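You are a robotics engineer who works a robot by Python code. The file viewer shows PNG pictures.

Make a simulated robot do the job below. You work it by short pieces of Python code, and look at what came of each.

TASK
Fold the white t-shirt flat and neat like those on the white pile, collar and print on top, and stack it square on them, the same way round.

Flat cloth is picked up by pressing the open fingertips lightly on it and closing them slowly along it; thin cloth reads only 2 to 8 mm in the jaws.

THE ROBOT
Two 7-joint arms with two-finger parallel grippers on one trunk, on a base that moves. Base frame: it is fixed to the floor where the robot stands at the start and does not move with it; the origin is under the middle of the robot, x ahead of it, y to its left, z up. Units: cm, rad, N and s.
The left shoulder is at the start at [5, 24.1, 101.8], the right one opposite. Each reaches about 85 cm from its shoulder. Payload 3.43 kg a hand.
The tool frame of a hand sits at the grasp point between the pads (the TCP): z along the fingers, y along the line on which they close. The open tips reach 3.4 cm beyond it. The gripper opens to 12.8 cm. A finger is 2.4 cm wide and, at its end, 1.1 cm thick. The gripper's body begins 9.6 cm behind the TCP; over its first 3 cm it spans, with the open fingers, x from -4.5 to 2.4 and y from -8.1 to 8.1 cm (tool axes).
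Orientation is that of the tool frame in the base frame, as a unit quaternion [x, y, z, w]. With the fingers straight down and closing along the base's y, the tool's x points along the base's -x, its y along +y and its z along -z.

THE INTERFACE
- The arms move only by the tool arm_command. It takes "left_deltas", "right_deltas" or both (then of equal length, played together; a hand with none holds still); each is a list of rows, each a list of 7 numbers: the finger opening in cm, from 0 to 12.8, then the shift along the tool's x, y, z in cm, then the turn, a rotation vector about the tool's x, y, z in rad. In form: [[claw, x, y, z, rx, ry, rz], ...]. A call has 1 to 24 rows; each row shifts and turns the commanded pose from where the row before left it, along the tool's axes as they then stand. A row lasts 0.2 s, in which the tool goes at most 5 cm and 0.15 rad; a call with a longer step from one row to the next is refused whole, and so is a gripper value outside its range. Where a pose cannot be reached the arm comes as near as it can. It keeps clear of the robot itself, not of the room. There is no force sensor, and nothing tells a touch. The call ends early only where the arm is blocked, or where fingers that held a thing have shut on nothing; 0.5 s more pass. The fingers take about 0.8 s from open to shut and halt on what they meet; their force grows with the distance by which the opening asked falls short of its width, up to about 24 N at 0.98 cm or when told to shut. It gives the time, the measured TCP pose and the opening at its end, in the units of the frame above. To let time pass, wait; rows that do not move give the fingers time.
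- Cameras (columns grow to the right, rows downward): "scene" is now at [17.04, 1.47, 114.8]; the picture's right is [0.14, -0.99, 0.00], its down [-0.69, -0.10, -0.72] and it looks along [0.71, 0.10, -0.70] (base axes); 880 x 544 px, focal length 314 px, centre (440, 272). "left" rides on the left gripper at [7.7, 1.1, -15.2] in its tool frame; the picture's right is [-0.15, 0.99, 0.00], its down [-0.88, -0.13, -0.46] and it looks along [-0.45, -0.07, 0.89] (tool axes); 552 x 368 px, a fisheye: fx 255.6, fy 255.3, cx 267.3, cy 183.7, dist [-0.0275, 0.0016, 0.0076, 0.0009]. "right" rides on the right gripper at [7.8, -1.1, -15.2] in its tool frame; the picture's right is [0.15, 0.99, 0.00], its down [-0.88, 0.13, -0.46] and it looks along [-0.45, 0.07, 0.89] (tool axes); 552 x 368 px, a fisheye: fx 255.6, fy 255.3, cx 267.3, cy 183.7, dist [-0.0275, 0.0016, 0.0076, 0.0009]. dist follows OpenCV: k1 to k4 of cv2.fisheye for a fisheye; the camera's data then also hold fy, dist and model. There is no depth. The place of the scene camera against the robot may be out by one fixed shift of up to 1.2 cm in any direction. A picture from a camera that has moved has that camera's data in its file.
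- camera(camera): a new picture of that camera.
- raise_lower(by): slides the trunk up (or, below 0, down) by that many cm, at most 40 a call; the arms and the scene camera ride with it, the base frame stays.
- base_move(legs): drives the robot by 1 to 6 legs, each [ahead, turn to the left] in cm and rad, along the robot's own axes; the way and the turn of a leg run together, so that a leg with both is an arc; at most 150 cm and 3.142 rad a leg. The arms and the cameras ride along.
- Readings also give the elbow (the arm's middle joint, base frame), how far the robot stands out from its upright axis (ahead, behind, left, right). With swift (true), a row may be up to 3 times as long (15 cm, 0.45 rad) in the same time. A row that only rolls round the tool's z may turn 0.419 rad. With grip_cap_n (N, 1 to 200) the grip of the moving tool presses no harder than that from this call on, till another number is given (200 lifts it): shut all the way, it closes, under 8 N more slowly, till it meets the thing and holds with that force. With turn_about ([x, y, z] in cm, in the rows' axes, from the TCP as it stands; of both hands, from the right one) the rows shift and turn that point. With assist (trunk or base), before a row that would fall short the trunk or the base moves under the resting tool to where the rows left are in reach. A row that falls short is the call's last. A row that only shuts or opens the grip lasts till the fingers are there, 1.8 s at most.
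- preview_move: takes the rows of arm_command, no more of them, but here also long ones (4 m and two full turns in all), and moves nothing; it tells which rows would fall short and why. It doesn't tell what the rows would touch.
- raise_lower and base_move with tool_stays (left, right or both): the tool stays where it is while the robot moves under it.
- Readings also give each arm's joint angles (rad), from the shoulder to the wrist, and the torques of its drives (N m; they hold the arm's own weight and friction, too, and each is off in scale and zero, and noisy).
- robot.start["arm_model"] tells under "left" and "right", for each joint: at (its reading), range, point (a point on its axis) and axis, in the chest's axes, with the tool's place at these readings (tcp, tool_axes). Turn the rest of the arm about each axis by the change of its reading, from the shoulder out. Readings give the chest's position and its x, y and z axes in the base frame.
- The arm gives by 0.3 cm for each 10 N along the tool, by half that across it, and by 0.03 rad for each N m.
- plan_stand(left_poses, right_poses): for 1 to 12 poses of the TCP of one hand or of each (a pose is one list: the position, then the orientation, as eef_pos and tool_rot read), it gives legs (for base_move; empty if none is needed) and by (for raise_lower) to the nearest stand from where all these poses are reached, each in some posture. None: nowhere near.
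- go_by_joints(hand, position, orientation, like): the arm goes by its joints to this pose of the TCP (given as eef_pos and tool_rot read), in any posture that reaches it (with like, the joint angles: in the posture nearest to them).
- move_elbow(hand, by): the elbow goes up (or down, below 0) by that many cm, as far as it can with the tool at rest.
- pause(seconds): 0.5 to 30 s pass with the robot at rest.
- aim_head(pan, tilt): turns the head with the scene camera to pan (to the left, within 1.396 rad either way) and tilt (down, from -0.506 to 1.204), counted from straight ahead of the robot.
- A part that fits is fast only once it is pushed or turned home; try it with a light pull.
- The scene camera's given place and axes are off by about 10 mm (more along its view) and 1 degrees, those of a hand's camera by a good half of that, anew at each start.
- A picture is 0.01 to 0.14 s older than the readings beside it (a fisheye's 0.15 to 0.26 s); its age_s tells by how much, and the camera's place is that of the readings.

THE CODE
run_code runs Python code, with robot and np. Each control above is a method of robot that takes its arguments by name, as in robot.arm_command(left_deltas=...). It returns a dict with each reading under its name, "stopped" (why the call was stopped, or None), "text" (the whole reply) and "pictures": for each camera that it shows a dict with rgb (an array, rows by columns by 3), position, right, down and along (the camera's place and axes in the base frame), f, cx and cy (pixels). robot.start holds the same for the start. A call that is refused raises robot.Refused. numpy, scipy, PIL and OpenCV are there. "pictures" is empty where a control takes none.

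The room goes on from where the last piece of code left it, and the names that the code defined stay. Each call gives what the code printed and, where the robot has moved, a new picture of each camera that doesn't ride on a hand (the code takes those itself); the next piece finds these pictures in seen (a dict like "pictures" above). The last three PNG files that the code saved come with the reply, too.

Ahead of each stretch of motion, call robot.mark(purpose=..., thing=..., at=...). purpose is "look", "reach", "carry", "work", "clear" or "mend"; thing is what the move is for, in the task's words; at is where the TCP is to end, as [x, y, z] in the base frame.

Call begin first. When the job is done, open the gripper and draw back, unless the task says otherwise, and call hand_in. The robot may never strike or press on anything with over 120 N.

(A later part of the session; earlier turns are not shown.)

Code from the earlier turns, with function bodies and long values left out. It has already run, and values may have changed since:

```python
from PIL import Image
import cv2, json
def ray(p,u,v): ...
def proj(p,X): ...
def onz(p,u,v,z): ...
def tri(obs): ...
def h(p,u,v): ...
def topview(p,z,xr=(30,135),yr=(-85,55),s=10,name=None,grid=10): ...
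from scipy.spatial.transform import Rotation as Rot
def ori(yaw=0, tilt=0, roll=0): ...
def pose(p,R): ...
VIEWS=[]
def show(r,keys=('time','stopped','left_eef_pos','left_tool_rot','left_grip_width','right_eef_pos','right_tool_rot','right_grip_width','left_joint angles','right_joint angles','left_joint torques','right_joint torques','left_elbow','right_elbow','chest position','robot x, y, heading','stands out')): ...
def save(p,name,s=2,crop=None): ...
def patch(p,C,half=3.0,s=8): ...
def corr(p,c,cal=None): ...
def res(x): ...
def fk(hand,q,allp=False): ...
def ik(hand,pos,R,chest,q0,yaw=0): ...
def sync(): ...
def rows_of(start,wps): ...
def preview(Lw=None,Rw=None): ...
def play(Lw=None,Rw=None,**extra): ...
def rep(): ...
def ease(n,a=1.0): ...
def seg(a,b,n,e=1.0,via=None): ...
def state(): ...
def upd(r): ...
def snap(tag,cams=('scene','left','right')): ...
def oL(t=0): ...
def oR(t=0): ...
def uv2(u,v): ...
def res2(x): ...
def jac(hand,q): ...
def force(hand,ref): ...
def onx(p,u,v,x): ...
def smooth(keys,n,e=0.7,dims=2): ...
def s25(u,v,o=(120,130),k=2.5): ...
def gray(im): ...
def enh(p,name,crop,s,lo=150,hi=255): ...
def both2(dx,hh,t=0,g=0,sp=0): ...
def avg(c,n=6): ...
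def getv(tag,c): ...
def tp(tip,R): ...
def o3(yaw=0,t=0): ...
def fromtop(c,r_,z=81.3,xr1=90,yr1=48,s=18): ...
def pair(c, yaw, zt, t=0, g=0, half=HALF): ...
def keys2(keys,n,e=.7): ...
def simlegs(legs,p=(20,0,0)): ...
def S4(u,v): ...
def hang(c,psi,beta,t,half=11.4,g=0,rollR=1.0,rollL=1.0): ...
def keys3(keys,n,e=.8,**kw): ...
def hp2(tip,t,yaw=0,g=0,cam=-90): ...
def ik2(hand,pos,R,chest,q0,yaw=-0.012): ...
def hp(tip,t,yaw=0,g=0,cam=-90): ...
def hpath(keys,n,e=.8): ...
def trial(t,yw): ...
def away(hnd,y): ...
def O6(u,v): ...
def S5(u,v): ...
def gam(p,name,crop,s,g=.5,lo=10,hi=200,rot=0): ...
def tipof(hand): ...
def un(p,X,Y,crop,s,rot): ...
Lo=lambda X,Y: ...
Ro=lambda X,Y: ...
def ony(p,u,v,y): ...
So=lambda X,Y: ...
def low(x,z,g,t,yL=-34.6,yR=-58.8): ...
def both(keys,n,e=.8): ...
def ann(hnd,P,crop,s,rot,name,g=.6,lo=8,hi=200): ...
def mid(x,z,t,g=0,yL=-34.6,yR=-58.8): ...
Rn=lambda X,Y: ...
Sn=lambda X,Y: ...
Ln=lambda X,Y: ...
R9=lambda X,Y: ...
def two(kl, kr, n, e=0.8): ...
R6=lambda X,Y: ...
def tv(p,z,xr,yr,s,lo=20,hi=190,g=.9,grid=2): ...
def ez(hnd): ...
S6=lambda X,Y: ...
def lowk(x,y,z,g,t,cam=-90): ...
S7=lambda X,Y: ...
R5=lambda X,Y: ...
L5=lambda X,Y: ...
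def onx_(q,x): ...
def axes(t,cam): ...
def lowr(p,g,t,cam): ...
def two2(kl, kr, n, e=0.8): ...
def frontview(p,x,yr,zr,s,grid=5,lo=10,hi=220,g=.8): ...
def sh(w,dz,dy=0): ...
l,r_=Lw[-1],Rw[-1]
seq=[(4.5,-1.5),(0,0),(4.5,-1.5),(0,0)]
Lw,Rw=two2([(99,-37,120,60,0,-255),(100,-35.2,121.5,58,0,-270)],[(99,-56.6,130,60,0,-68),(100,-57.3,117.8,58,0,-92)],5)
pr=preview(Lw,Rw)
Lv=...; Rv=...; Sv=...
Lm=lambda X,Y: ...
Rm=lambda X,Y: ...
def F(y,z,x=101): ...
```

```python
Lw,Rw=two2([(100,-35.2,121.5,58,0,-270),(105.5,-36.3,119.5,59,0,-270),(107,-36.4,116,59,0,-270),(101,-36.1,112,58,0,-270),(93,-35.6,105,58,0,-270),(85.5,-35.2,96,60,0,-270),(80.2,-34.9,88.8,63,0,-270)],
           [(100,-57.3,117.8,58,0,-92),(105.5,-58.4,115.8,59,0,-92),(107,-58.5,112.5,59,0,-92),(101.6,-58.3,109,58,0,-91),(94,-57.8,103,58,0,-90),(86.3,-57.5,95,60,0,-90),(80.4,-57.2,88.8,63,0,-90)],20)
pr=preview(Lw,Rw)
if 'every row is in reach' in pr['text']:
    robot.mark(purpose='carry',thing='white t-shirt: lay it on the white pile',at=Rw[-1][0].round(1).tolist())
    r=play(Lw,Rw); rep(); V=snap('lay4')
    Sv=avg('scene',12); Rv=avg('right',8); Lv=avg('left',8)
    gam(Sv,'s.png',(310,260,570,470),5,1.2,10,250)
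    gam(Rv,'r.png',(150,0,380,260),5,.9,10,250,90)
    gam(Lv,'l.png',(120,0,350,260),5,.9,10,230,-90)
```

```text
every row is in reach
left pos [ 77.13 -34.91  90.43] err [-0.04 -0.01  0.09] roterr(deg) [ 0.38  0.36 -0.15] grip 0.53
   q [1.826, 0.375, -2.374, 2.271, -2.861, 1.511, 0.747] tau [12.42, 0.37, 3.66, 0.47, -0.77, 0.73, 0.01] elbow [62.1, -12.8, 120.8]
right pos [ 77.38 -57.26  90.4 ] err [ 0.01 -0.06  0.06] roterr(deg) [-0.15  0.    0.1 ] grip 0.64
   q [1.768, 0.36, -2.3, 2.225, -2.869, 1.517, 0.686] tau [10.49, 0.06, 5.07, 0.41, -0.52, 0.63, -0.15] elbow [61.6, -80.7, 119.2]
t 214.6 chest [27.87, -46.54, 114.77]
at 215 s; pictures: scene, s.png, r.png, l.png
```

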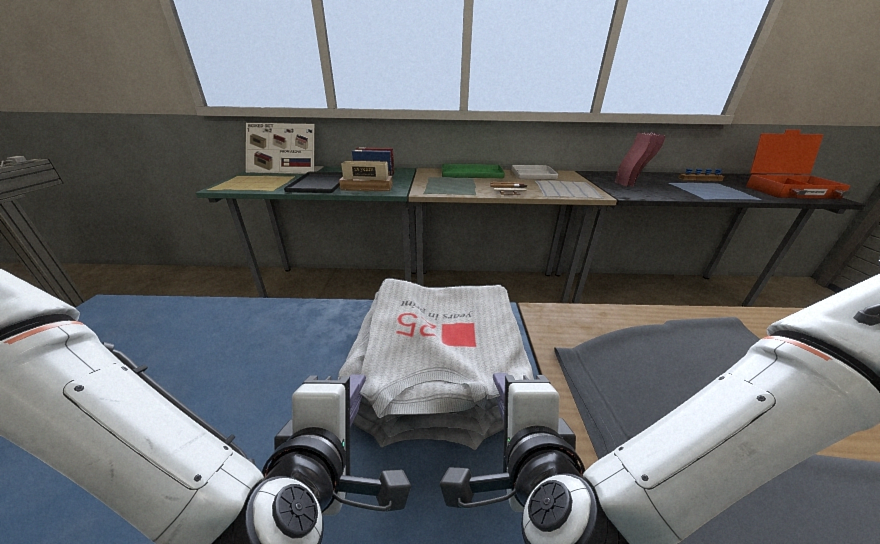

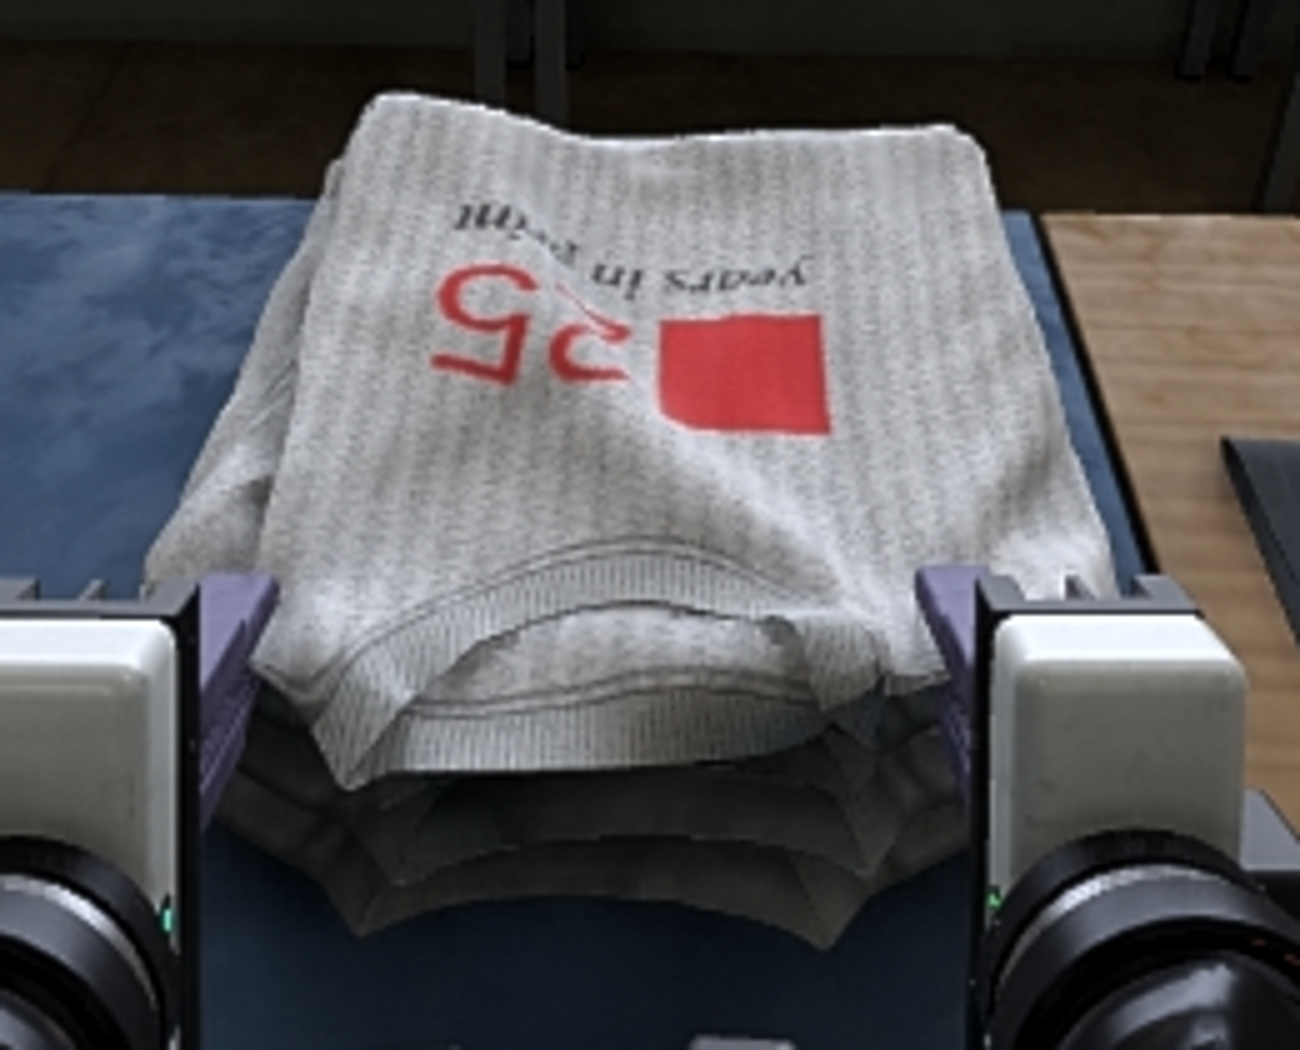

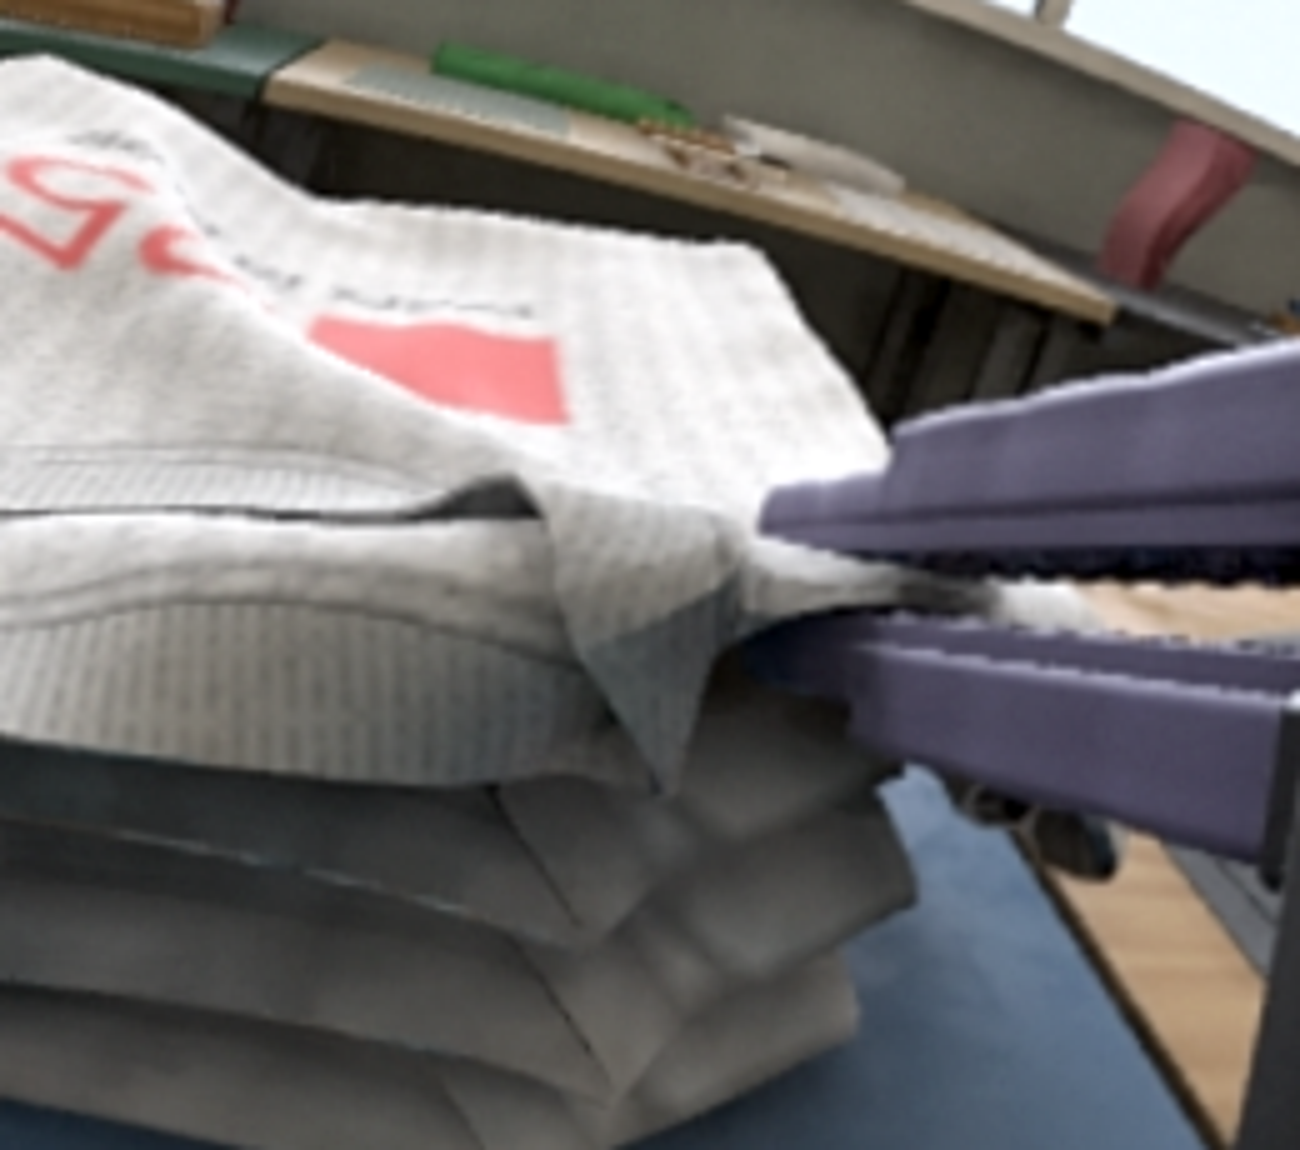

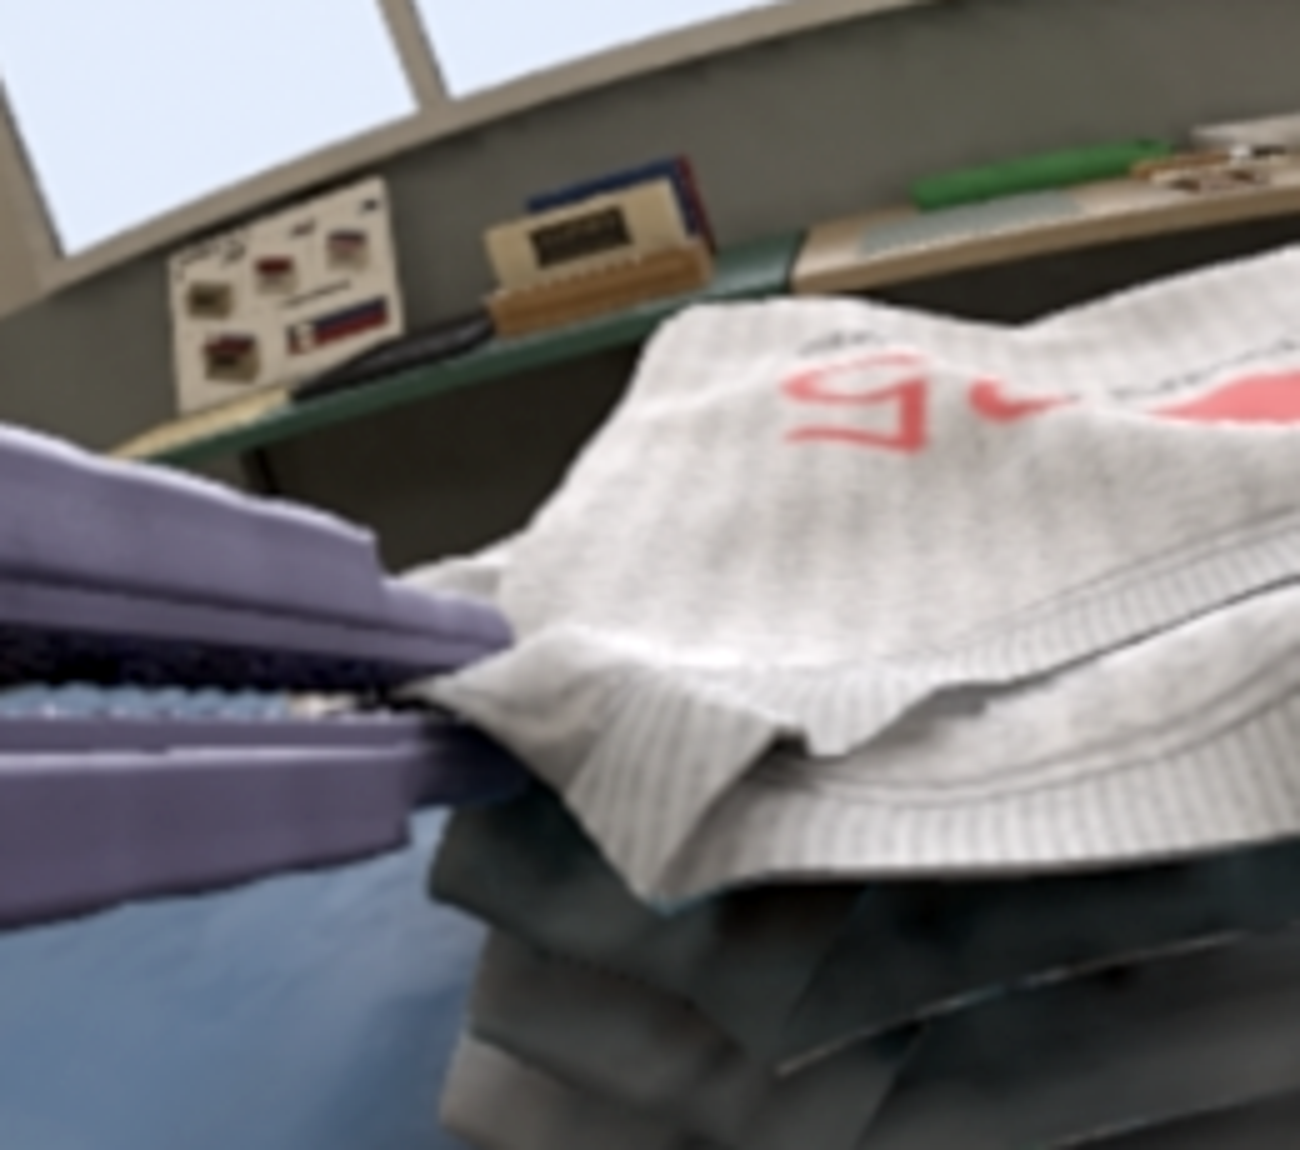

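```python
S5=lambda X,Y:un(Sv,X,Y,(310,260,570,470),5,0); R5=lambda X,Y:un(Rv,X,Y,(150,0,380,260),5,90); L5=lambda X,Y:un(Lv,X,Y,(120,0,350,260),5,-90)
for n,a in [('sq near R',[S5(830,432),R5(570,424)]),('sq far R',[S5(820,316),R5(557,340)]),('sq far L',[S5(660,321),R5(315,318)]),('5 corner',[S5(513,383),R5(72,268),L5(922,448)]),('5 end',[S5(433,358),L5(785,437)]),('5 top',[S5(490,266),R5(45,160),L5(870,362)]),('far L',[S5(380,97),L5(685,310)]),('far R',[S5(965,130),R5(752,247)]),('far mid',[S5(600,140),R5(320,200),L5(1020,328)]),('tip L',[S5(347,788),L5(660,908)])]:
    X,e=tri(a); print(n,X.round(1),e)
Image.fromarray(topview(Sv,87,xr=(70,120),yr=(-70,-24),s=20,grid=2)).save('s.png')
PG=corr(getv('G1','scene'),'scene'); Image.fromarray(topview(PG,85.5,xr=(70,120),yr=(-70,-24),s=20,grid=2)).save('l.png')
```

```text
sq near R [ 89.7 -54.5  87.6] [0.0, 0.0]
sq far R [ 96.4 -54.8  87.5] [0.0, 0.0]
sq far L [ 97.1 -48.3  86.6] [0.03, 0.03]
5 corner [ 91.3 -42.6  88.4] [0.04, 0.08, 0.06]
5 end [ 92.  -39.6  89.1] [0.01, 0.01]
5 top [ 95.7 -41.2  89.9] [0.56, 0.99, 0.7]
far L [108.1 -35.6  90.6] [0.08, 0.08]
far R [107.3 -62.5  89.5] [0.0, 0.0]
far mid [109.2 -46.6  87.3] [1.04, 0.42, 0.63]
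tip L [ 74.5 -39.1  88.5] [0.02, 0.02]
at 215 s; pictures: s.png, l.png
```

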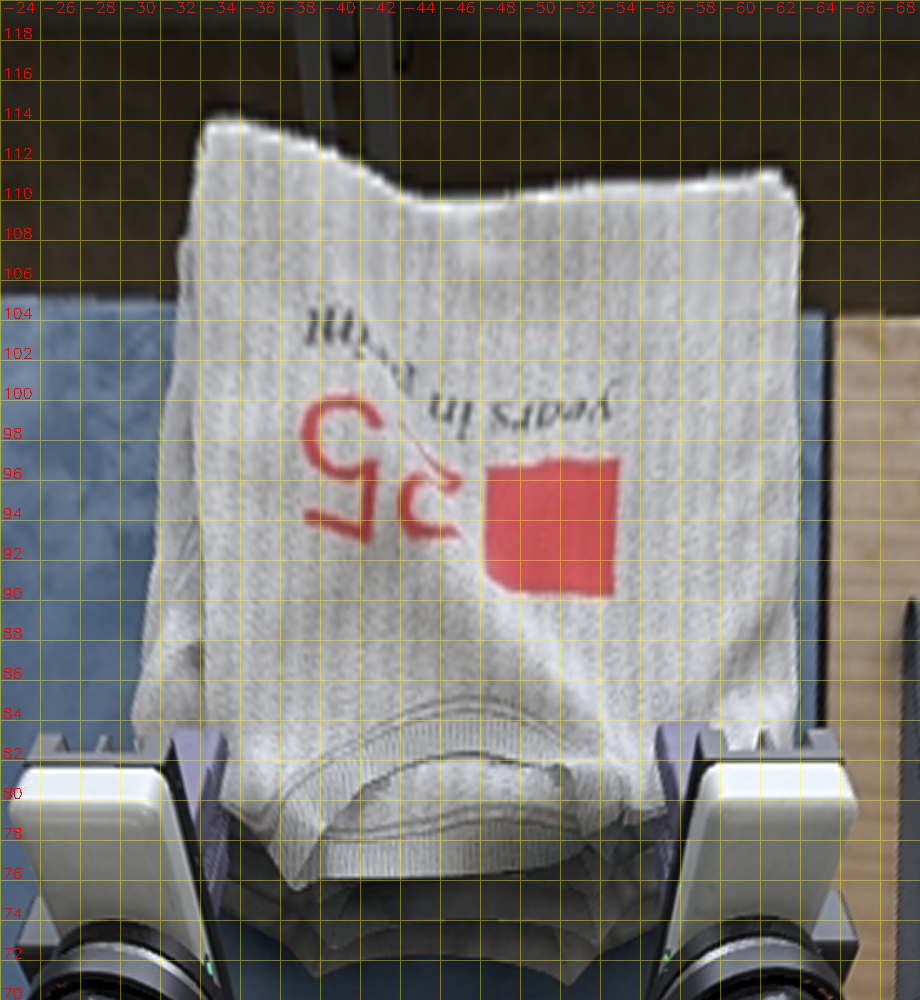

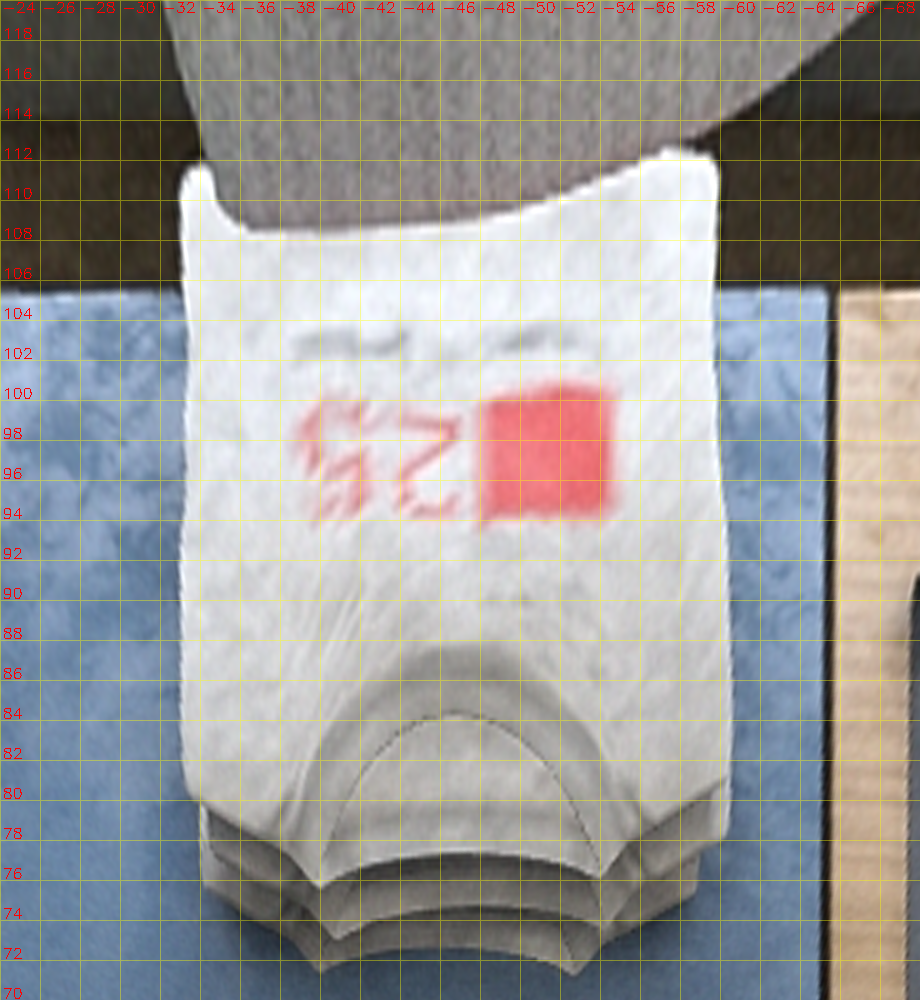

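```python
import linecache
ks=sorted([k for k in linecache.cache if str(k).startswith('code')],key=lambda s:int(''.join(c for c in s if c.isdigit()) or 0))
print(ks)
for v in VIEWS[:29]:
    s=v['st']; o=[]
    for hnd in('left','right'):
        R=Rot.from_quat(s[hnd+'_tool_rot']); o.append(((np.array(s[hnd+'_eef_pos'])+R.apply([0,0,3.4])).round(1).tolist(),R.apply([0,0,1]).round(2).tolist(),R.apply([1,0,0]).round(1).tolist(),s[hnd+'_grip_width']))
    print(v['tag'],round(s['time']),s['robot x, y, heading'],round(s['chest position'][2],1),o)
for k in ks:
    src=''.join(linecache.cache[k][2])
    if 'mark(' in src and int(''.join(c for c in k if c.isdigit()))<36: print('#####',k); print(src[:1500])
```

```text
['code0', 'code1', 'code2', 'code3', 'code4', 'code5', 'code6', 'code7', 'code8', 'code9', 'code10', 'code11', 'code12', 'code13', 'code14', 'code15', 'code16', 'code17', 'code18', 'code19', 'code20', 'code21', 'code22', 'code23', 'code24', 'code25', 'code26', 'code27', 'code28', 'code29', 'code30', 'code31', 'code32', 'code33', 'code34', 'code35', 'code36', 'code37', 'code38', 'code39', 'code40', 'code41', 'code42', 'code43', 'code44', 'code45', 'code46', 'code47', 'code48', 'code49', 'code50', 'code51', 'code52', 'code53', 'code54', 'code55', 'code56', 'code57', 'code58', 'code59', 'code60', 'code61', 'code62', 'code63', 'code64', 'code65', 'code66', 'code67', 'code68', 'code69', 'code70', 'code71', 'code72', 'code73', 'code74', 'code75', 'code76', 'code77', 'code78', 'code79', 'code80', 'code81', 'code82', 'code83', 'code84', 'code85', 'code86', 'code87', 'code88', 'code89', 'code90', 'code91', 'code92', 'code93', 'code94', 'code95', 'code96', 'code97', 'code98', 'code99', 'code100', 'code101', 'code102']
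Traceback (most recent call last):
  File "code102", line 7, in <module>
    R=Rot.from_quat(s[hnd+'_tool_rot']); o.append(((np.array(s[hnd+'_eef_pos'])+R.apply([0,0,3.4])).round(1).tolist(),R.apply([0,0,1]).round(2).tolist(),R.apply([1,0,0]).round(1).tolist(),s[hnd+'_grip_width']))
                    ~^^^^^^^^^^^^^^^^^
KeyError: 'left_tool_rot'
at 215 s; pictures: none, as the robot has not moved
```

```python
for v in VIEWS[:29]:
    s=v['st']; o=[]
    if 'left_tool_rot' not in s: continue
    for hnd in('left','right'):
        R=Rot.from_quat(s[hnd+'_tool_rot']); o.append(((np.array(s[hnd+'_eef_pos'])+R.apply([0,0,3.4])).round(1).tolist(),R.apply([0,0,1]).round(1).tolist(),R.apply([1,0,0]).round(1).tolist(),s[hnd+'_grip_width']))
    print(v['tag'],round(s['time']),s['robot x, y, heading'],round(s['chest position'][2],1),str(o).replace(' ',''))
```

```text
hover1 9 [19.89, -0.2, -0.004] 114.6 [([64.3,34.7,85.5],[-0.0,0.0,-1.0],[-0.0,-1.0,-0.0],5.5),([62.9,-27.6,85.5],[0.0,-0.0,-1.0],[0.0,1.0,-0.0],5.5)]
press1 12 [19.89, -0.2, -0.004] 114.9 [([64.6,34.7,80.3],[0.0,0.0,-1.0],[-0.0,-1.0,-0.0],5.5),([63.2,-27.2,80.3],[0.0,-0.0,-1.0],[0.0,1.0,-0.0],5.5)]
pinch1 31 [19.89, -0.2, -0.004] 114.8 [([64.7,34.7,80.3],[0.0,-0.0,-1.0],[-0.0,-1.0,0.0],0.67),([63.3,-27.2,80.3],[0.0,0.0,-1.0],[0.0,1.0,0.0],0.62)]
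lift1a 33 [19.89, -0.2, -0.004] 114.7 [([68.6,35.1,90.1],[-0.0,-0.0,-1.0],[-0.0,-1.0,0.0],0.39),([67.2,-27.6,90.1],[-0.0,-0.0,-1.0],[0.0,1.0,-0.0],0.37)]
lift1b 36 [19.89, -0.2, -0.004] 114.7 [([78.6,35.1,105.1],[0.0,0.0,-1.0],[-0.0,-1.0,-0.0],0.39),([77.1,-27.7,105.0],[-0.0,-0.0,-1.0],[0.0,1.0,-0.0],0.37)]
lay1 42 [19.89, -0.21, -0.004] 114.8 [([51.6,35.2,81.2],[0.1,0.0,-1.0],[-0.0,-1.0,-0.0],0.39),([50.1,-27.8,81.2],[0.1,0.0,-1.0],[0.0,1.0,0.0],0.37)]
hover2 47 [19.89, -0.2, -0.004] 114.7 [([77.8,34.0,85.1],[0.0,0.0,-1.0],[-0.0,-1.0,-0.0],5.59),([76.0,-27.5,85.0],[-0.0,0.0,-1.0],[0.0,1.0,0.0],5.57)]
press2 50 [19.89, -0.2, -0.004] 114.8 [([76.9,33.9,80.3],[0.0,-0.0,-1.0],[-0.0,-1.0,0.0],5.47),([75.3,-27.3,80.3],[0.0,-0.0,-1.0],[0.0,1.0,-0.0],5.45)]
pinch2 58 [19.89, -0.2, -0.004] 114.7 [([74.7,33.9,80.3],[0.0,-0.0,-1.0],[-0.0,-1.0,0.0],0.51),([73.1,-27.2,80.3],[0.0,-0.0,-1.0],[0.0,1.0,-0.0],0.6)]
lift2a 60 [19.89, -0.2, -0.004] 114.8 [([67.3,34.4,91.1],[-0.0,-0.0,-1.0],[-0.0,-1.0,0.0],0.48),([65.7,-27.6,91.1],[0.0,-0.0,-1.0],[0.0,1.0,-0.0],0.53)]
lift2b 64 [19.89, -0.2, -0.004] 114.8 [([50.8,34.5,105.6],[0.0,0.0,-1.0],[-0.0,-1.0,-0.0],0.48),([49.1,-27.6,105.5],[0.0,-0.0,-1.0],[0.0,1.0,-0.0],0.53)]
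lay2 70 [19.89, -0.2, -0.004] 114.8 [([75.1,34.2,81.6],[-0.3,0.0,-1.0],[-0.0,-1.0,0.0],0.48),([73.6,-27.4,81.6],[-0.3,-0.0,-1.0],[0.0,1.0,-0.0],0.53)]
hover3 77 [19.89, -0.21, -0.004] 114.8 [([73.1,3.8,87.1],[0.0,0.0,-1.0],[1.0,-0.0,0.0],7.08),([51.4,4.5,87.0],[0.0,-0.0,-1.0],[1.0,-0.0,0.0],6.92)]
press3 79 [19.89, -0.2, -0.004] 114.8 [([73.7,4.0,80.5],[0.0,0.0,-1.0],[1.0,-0.0,0.0],6.97),([51.2,4.4,80.5],[0.0,0.0,-1.0],[1.0,-0.0,0.0],6.92)]
pinch3 88 [19.89, -0.2, -0.004] 114.8 [([73.7,3.9,80.6],[0.0,-0.0,-1.0],[1.0,-0.0,0.0],0.81),([51.2,4.4,80.5],[-0.0,-0.0,-1.0],[1.0,-0.0,0.0],0.67)]
lift3a 91 [19.89, -0.2, -0.004] 114.6 [([73.8,4.0,97.1],[-0.0,-0.0,-1.0],[1.0,-0.0,0.0],0.81),([51.0,4.4,97.1],[-0.0,-0.0,-1.0],[1.0,-0.0,-0.0],0.67)]
lift3b 95 [19.89, -0.2, -0.004] 114.7 [([73.8,4.1,116.1],[-0.0,-0.1,-1.0],[1.0,-0.0,0.0],0.81),([51.1,4.4,116.0],[-0.0,-0.1,-1.0],[1.0,-0.0,-0.0],0.67)]
turn3 101 [19.89, -0.2, -0.004] 114.7 [([65.0,11.6,122.5],[0.5,-0.0,-0.9],[0.0,1.0,0.0],0.76),([65.1,-11.4,122.5],[0.5,0.0,-0.8],[0.0,1.0,0.0],0.64)]
arrive 112 [22.77, -46.1, 0.016] 114.7 [([67.7,-34.0,122.5],[0.5,0.0,-0.8],[-0.0,1.0,-0.0],0.76),([68.4,-56.9,122.5],[0.5,0.0,-0.8],[-0.0,1.0,0.0],0.64)]
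arrive2 114 [27.59, -46.4, -0.014] 114.7 [([73.1,-35.5,122.4],[0.5,-0.0,-0.8],[0.0,1.0,-0.0],0.76),([72.9,-58.5,122.4],[0.5,-0.0,-0.8],[0.0,1.0,0.0],0.64)]
lay3a 122 [27.61, -46.4, -0.014] 114.7 [([92.2,-35.9,107.0],[0.6,-0.0,-0.8],[0.0,1.0,0.0],0.76),([91.7,-58.9,107.0],[0.6,-0.0,-0.8],[0.0,1.0,0.0],0.64)]
tilt1 127 [27.61, -46.4, -0.014] 114.6 [([75.0,-34.3,117.7],[0.5,-0.5,-0.7],[0.1,0.9,-0.5],0.74),([72.9,-53.7,129.4],[0.5,-0.5,-0.7],[0.1,0.9,-0.5],0.64)]
level2 131 [27.61, -46.4, -0.014] 114.7 [([72.7,-36.1,123.1],[0.5,0.0,-0.8],[0.0,1.0,0.1],0.76),([72.2,-58.9,121.9],[0.5,0.0,-0.8],[0.0,1.0,0.1],0.64)]
lay3b 139 [27.61, -46.4, -0.014] 114.6 [([102.8,-35.7,90.3],[0.6,0.0,-0.8],[-0.0,1.0,-0.0],0.74),([104.0,-58.6,90.4],[0.6,0.0,-0.8],[-0.0,1.0,0.0],0.64)]
lay3c 149 [27.61, -46.4, -0.014] 114.6 [([102.5,-36.2,90.3],[0.6,0.0,-0.8],[-0.0,1.0,0.0],0.76),([103.6,-58.9,90.4],[0.6,0.0,-0.8],[-0.0,1.0,-0.0],0.64)]
at 215 s; pictures: none, as the robot has not moved
```

```python
L1,R1=two2([(80.2,-34.9,88.8,63,0,-270),(76.8,-34.7,87.6,62,0,-270)],[(80.4,-57.2,88.8,63,0,-90),(77.8,-57.0,87.8,62,0,-90)],2)
L2=[hp((76.7,-34.7,87.3),62,0,2.5,-270),hp((76.6,-34.7,87.1),62,0,2.5,-270)]; R2=[hp((77.7,-57,87.6),62,0,2.5,-90),hp((77.6,-57,87.5),62,0,2.5,-90)]
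L3=hpath([(76.6,-34.7,87.1,62,0,2.5,-270),(73,-34,86.6,58,0,3.5,-270),(70.5,-27,88,54,0,4.5,-270),(72,-10,91,52,0,5,-270)],12)
R3=hpath([(77.6,-57,87.5,62,0,2.5,-90),(73,-57,87.3,58,0,3.5,-90),(69.5,-53,86.5,56,0,4.5,-90),(68.5,-45,85.5,57,5,5,-90),(69.5,-35.5,85,58,10,5.5,-90)],12)
Lw=L1+L2+L3; Rw=R1+R2+R3
pr=preview(Lw,Rw)
print([round(a[0][1]-b[0][1],1) for a,b in zip(Lw,Rw)])
```

```text
left hand would fall short: row 8, 9, 10, 11, 12, 13, 14, 15 (row 8: joint 4, 5 at its end (1 is at the shoulder); short by 1.5 cm and 0.017 rad; another posture of the arm reaches the last pose; with assist the robot looks for a place from which the rows are in reach)
[np.float64(22.3), np.float64(22.3), np.float64(22.3), np.float64(22.3), np.float64(22.4), np.float64(22.7), np.float64(23.5), np.float64(24.4), np.float64(25.0), np.float64(25.2), np.float64(25.3), np.float64(25.4), np.float64(25.6), np.float64(25.8), np.float64(25.9), np.float64(26.0)]
at 215 s; pictures: scene
```

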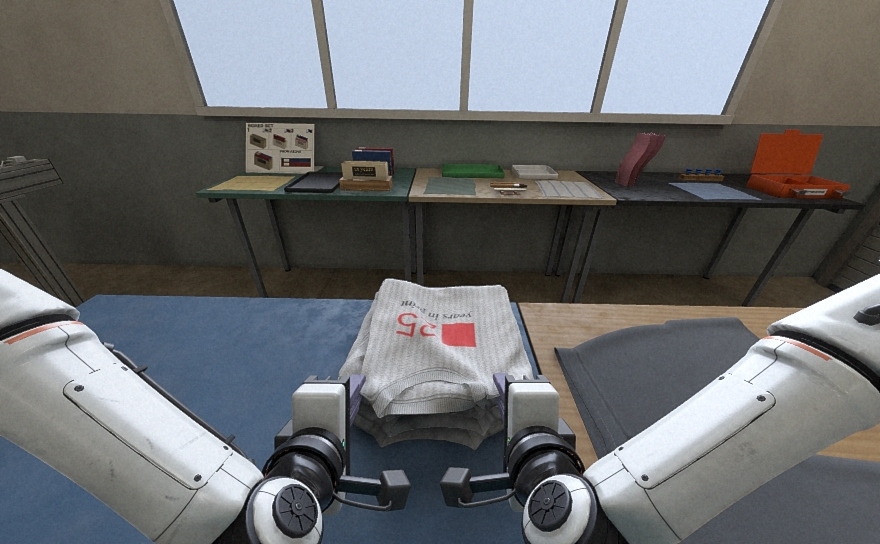

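```python
import linecache
rep()
Sv=avg('scene');Lv=avg('left');Rv=avg('right')
save(Sv,'s.png',1.6); gam(Lv,'l.png',(0,0,552,368),2.2,g=.9,lo=10,hi=240,rot=-90); gam(Rv,'r.png',(0,0,552,368),2.2,g=.9,lo=10,hi=240,rot=90)
```

```text
left pos [ 77.13 -34.91  90.43] err [-0.04 -0.01  0.09] roterr(deg) [ 0.38  0.36 -0.15] grip 0.53
   q [1.826, 0.375, -2.374, 2.271, -2.861, 1.511, 0.747] tau [12.42, 0.37, 3.66, 0.47, -0.77, 0.73, 0.01] elbow [62.1, -12.8, 120.8]
right pos [ 77.38 -57.26  90.4 ] err [ 0.01 -0.06  0.06] roterr(deg) [-0.15  0.    0.1 ] grip 0.64
   q [1.768, 0.36, -2.3, 2.225, -2.869, 1.517, 0.686] tau [10.49, 0.06, 5.07, 0.41, -0.52, 0.63, -0.15] elbow [61.6, -80.7, 119.2]
t 214.6 chest [27.87, -46.54, 114.77]
at 215 s; pictures: s.png, l.png, r.png
```

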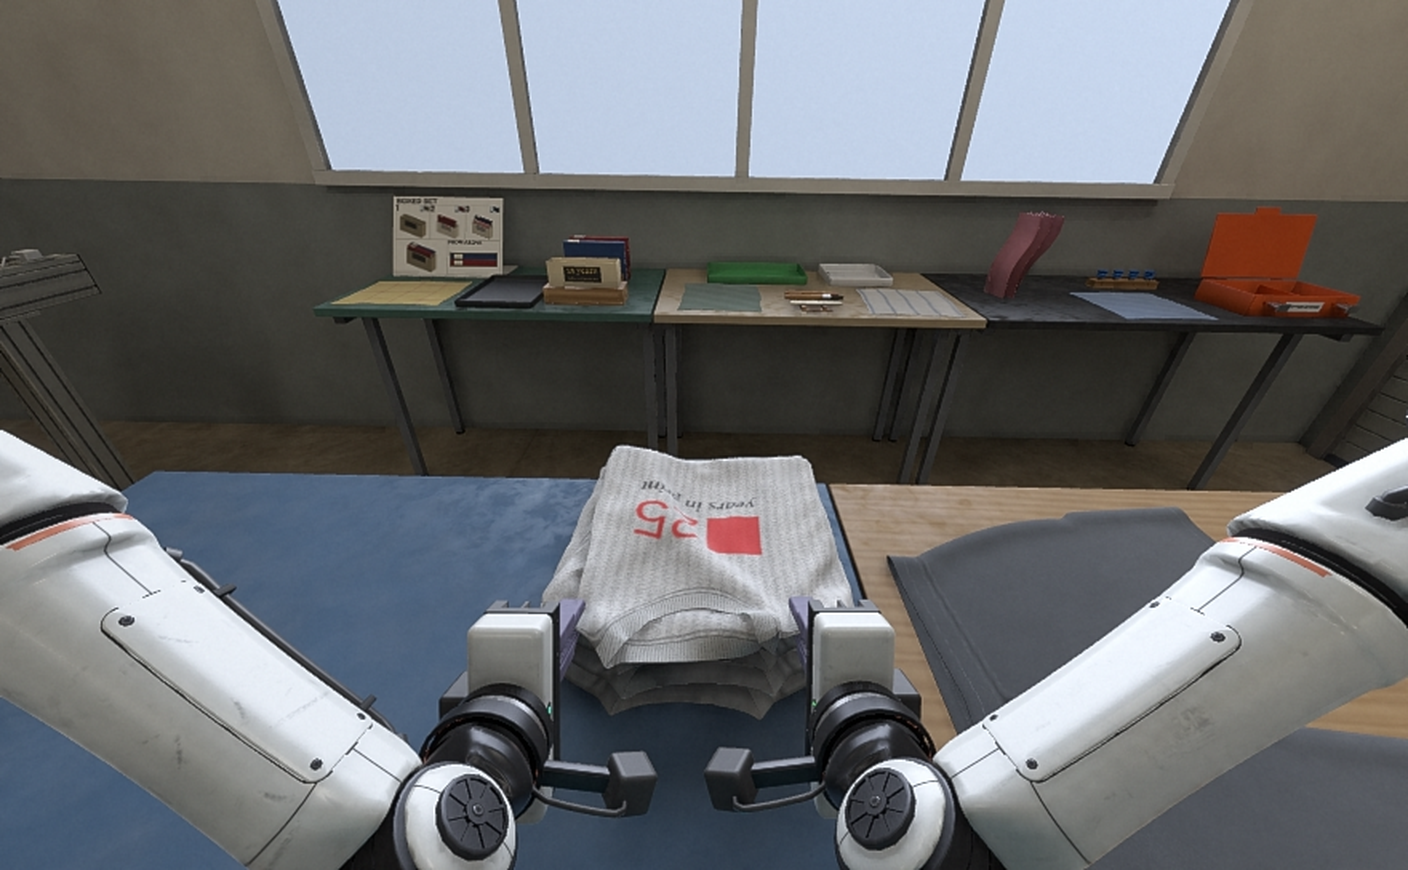

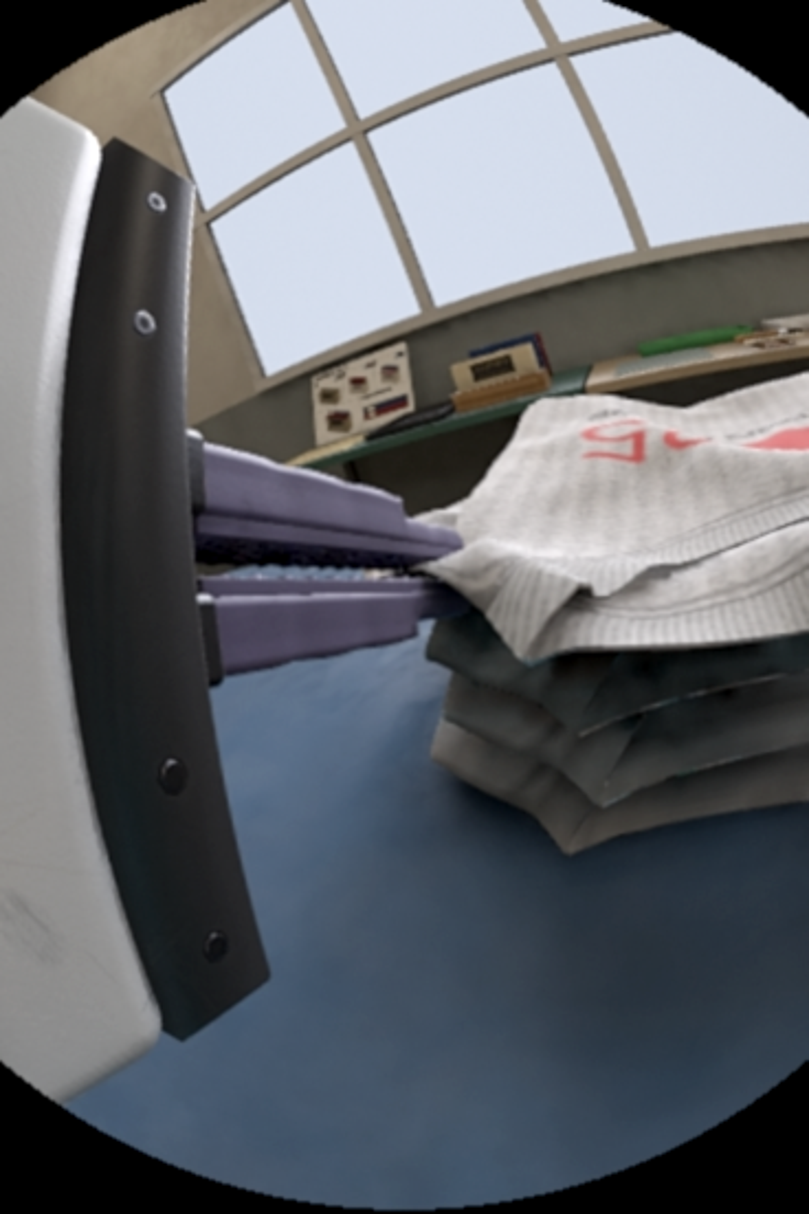

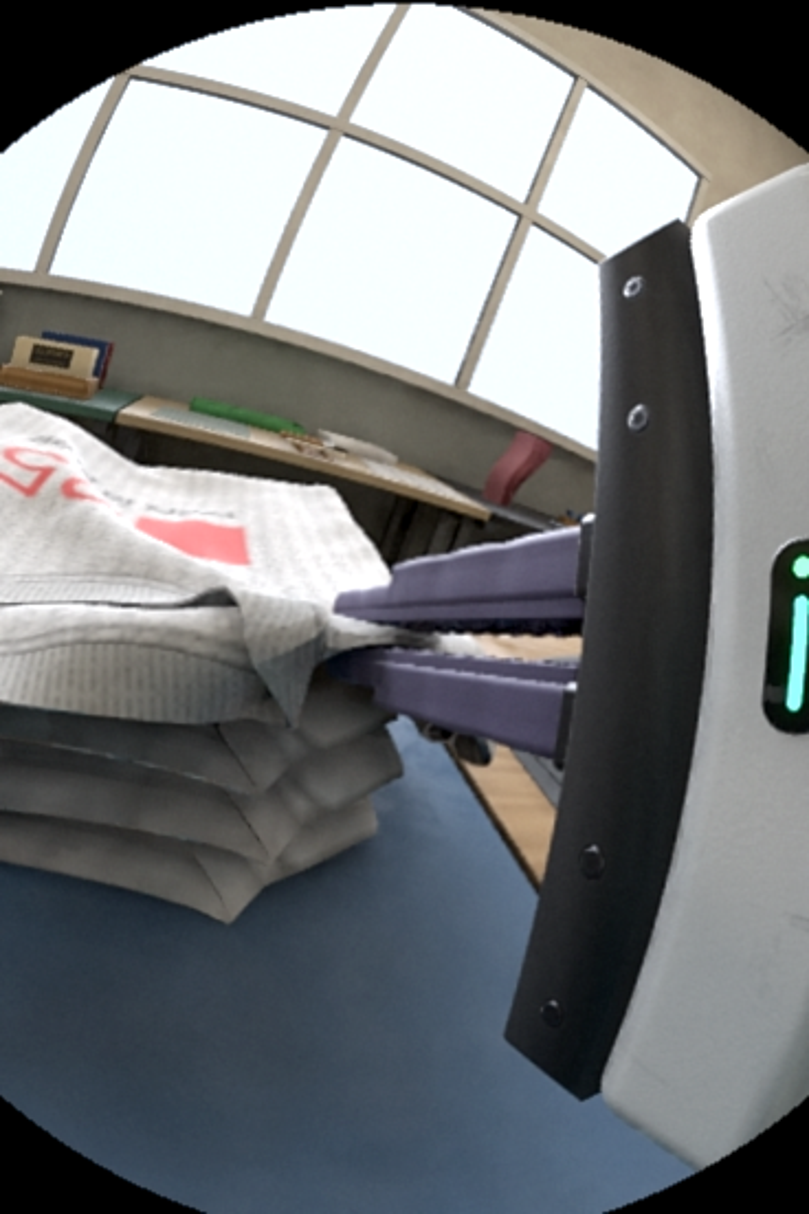

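```python
ks=sorted([k for k in linecache.cache if k.startswith('code')],key=lambda k:int(k[4:]))
print(ks[:3],ks[-3:])
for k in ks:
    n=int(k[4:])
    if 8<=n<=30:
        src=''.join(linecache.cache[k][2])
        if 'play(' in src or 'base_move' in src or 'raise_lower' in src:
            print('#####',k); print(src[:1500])
```

```text
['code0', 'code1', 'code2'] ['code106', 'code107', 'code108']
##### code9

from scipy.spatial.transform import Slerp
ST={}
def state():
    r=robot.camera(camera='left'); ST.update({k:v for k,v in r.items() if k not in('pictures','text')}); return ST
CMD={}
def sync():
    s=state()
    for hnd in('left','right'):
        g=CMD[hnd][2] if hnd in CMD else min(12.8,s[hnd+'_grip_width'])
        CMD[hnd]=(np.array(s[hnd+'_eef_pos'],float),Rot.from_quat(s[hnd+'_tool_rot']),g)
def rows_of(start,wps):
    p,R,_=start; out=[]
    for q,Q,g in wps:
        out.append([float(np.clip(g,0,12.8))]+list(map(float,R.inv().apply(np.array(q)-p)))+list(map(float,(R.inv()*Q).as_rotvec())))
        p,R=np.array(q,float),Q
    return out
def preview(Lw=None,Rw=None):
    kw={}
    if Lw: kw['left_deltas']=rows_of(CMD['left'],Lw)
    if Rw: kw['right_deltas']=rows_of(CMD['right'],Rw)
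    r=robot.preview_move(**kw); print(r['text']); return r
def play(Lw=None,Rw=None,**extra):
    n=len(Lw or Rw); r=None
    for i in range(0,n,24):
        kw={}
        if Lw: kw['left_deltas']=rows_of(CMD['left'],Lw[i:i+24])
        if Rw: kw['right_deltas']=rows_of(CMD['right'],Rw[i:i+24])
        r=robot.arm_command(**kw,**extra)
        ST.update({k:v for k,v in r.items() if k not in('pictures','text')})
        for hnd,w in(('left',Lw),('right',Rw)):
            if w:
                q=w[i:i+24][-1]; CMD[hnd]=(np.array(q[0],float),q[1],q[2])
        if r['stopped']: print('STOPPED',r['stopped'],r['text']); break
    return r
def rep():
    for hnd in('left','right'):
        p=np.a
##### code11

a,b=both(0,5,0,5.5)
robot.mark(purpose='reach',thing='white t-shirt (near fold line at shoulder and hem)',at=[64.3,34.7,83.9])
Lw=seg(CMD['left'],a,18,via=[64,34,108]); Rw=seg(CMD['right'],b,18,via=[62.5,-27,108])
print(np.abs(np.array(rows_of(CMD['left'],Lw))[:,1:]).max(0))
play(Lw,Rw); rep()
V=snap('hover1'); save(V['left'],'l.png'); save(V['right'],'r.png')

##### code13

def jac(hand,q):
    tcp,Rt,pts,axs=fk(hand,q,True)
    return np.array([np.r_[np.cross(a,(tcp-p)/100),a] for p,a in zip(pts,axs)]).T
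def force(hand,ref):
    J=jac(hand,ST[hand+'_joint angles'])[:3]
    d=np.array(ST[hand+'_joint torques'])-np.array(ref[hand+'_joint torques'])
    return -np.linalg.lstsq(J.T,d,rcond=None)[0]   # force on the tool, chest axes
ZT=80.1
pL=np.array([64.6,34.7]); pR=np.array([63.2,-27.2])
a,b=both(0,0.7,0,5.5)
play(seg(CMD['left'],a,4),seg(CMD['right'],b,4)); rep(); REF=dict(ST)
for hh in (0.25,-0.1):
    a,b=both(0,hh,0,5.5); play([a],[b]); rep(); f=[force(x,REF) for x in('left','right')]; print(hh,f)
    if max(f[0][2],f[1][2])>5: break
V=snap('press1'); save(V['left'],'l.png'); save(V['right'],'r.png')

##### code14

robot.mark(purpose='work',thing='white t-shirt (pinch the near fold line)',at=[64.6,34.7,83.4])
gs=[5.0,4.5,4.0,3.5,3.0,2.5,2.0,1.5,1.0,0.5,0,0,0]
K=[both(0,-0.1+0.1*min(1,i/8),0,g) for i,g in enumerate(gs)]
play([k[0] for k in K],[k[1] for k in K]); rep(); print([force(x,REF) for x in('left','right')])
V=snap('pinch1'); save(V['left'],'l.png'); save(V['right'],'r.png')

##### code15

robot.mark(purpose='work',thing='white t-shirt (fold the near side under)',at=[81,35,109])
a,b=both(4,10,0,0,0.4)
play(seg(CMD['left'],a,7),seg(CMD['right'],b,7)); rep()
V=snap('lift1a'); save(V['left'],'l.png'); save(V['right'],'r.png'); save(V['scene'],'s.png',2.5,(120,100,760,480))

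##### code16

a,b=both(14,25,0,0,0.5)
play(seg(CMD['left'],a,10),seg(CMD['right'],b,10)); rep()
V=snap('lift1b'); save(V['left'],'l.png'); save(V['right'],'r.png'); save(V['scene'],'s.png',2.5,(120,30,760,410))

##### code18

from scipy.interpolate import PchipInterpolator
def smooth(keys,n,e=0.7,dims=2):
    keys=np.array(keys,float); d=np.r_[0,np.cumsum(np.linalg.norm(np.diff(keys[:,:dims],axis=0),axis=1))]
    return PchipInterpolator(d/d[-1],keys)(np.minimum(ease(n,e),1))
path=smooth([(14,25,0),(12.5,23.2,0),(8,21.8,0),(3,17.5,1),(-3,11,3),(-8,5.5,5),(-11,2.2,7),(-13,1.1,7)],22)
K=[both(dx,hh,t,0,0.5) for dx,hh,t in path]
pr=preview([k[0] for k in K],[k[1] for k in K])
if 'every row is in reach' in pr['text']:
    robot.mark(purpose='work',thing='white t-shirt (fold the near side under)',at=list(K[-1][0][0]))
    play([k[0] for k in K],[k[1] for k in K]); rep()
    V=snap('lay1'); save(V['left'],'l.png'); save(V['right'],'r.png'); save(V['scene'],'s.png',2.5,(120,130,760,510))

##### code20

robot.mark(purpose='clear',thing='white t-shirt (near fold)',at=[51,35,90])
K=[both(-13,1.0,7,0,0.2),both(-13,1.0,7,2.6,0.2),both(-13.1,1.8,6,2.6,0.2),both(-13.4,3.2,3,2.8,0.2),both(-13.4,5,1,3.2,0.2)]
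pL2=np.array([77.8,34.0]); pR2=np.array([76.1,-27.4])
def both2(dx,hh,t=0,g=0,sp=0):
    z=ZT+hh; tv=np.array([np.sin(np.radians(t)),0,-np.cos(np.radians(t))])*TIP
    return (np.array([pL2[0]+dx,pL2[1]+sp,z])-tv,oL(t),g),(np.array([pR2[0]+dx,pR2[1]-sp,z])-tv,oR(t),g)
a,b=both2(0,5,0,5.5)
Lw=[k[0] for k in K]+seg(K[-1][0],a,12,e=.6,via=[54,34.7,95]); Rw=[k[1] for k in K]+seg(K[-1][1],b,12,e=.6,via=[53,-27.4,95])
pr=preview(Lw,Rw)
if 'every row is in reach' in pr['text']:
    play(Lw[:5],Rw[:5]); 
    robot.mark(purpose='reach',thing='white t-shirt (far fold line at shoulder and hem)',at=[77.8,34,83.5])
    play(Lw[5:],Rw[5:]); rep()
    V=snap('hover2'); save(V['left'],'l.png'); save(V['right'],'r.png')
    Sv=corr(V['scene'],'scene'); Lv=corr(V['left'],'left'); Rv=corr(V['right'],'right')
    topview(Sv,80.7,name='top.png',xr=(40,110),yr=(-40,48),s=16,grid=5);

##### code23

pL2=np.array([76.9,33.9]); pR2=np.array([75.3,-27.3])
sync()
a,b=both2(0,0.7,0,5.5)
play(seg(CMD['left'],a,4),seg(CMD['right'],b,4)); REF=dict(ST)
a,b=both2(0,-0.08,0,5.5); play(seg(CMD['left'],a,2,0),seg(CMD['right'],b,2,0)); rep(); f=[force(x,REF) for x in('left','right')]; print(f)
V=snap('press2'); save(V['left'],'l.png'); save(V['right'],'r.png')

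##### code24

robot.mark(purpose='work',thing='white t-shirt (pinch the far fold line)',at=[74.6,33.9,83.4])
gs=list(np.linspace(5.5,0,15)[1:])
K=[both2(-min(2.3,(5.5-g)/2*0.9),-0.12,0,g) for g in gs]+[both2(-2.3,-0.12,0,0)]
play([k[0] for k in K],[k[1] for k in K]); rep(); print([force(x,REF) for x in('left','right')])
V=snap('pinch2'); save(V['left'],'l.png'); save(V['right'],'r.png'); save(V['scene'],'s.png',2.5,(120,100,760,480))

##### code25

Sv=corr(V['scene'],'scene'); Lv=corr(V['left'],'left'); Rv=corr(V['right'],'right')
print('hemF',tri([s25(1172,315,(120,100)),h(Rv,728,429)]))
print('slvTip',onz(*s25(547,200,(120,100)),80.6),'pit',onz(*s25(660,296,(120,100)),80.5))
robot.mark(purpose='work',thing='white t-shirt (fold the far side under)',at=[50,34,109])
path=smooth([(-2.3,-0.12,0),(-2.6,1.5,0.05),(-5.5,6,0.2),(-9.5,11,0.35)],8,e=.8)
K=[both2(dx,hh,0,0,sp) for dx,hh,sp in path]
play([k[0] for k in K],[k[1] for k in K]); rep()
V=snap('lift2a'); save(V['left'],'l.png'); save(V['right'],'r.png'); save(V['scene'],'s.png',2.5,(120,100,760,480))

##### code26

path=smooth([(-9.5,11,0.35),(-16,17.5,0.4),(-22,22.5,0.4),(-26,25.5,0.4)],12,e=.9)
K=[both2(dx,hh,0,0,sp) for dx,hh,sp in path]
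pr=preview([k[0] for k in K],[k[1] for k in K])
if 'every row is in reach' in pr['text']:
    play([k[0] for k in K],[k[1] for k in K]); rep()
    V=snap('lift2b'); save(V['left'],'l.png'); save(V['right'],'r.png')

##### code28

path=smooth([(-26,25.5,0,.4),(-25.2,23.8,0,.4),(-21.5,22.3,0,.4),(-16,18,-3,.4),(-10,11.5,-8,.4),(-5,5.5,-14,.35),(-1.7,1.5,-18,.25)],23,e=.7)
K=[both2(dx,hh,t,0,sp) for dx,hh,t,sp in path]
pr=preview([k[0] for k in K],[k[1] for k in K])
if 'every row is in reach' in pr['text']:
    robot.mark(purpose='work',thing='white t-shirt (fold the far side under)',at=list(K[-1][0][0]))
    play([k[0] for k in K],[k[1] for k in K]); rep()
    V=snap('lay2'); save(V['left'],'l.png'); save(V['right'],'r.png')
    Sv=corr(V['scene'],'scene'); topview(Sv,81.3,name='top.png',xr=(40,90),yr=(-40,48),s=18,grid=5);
at 215 s; pictures: none, as the robot has not moved
```

```python
print([(v['tag'],round(v['st']['time'])) for v in VIEWS])
def sheet(tags,name,crop=(120,60,760,520),s=1.1,cols=2):
    ims=[]
    for t in tags:
        v=[v for v in VIEWS if v['tag']==t][0]
        im=Image.fromarray(v['pics']['scene']['rgb']).crop(crop); im=np.array(im.resize((int(im.width*s),int(im.height*s)),Image.LANCZOS))
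        cv2.putText(im,t,(5,20),0,.7,(255,255,0),2); ims.append(im)
    while len(ims)%cols: ims.append(np.zeros_like(ims[0]))
    Image.fromarray(np.vstack([np.hstack(ims[i:i+cols]) for i in range(0,len(ims),cols)])).save(name)
sheet(['hover1','lift1b','lay1','hover2','lift2b','lay2'],'a.png')
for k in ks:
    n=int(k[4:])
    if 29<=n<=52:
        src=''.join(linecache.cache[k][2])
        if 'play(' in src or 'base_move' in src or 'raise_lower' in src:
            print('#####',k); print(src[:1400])
```

```text
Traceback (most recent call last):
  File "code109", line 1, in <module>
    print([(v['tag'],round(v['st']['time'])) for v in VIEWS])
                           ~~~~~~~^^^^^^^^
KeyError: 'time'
at 215 s; pictures: none, as the robot has not moved
```

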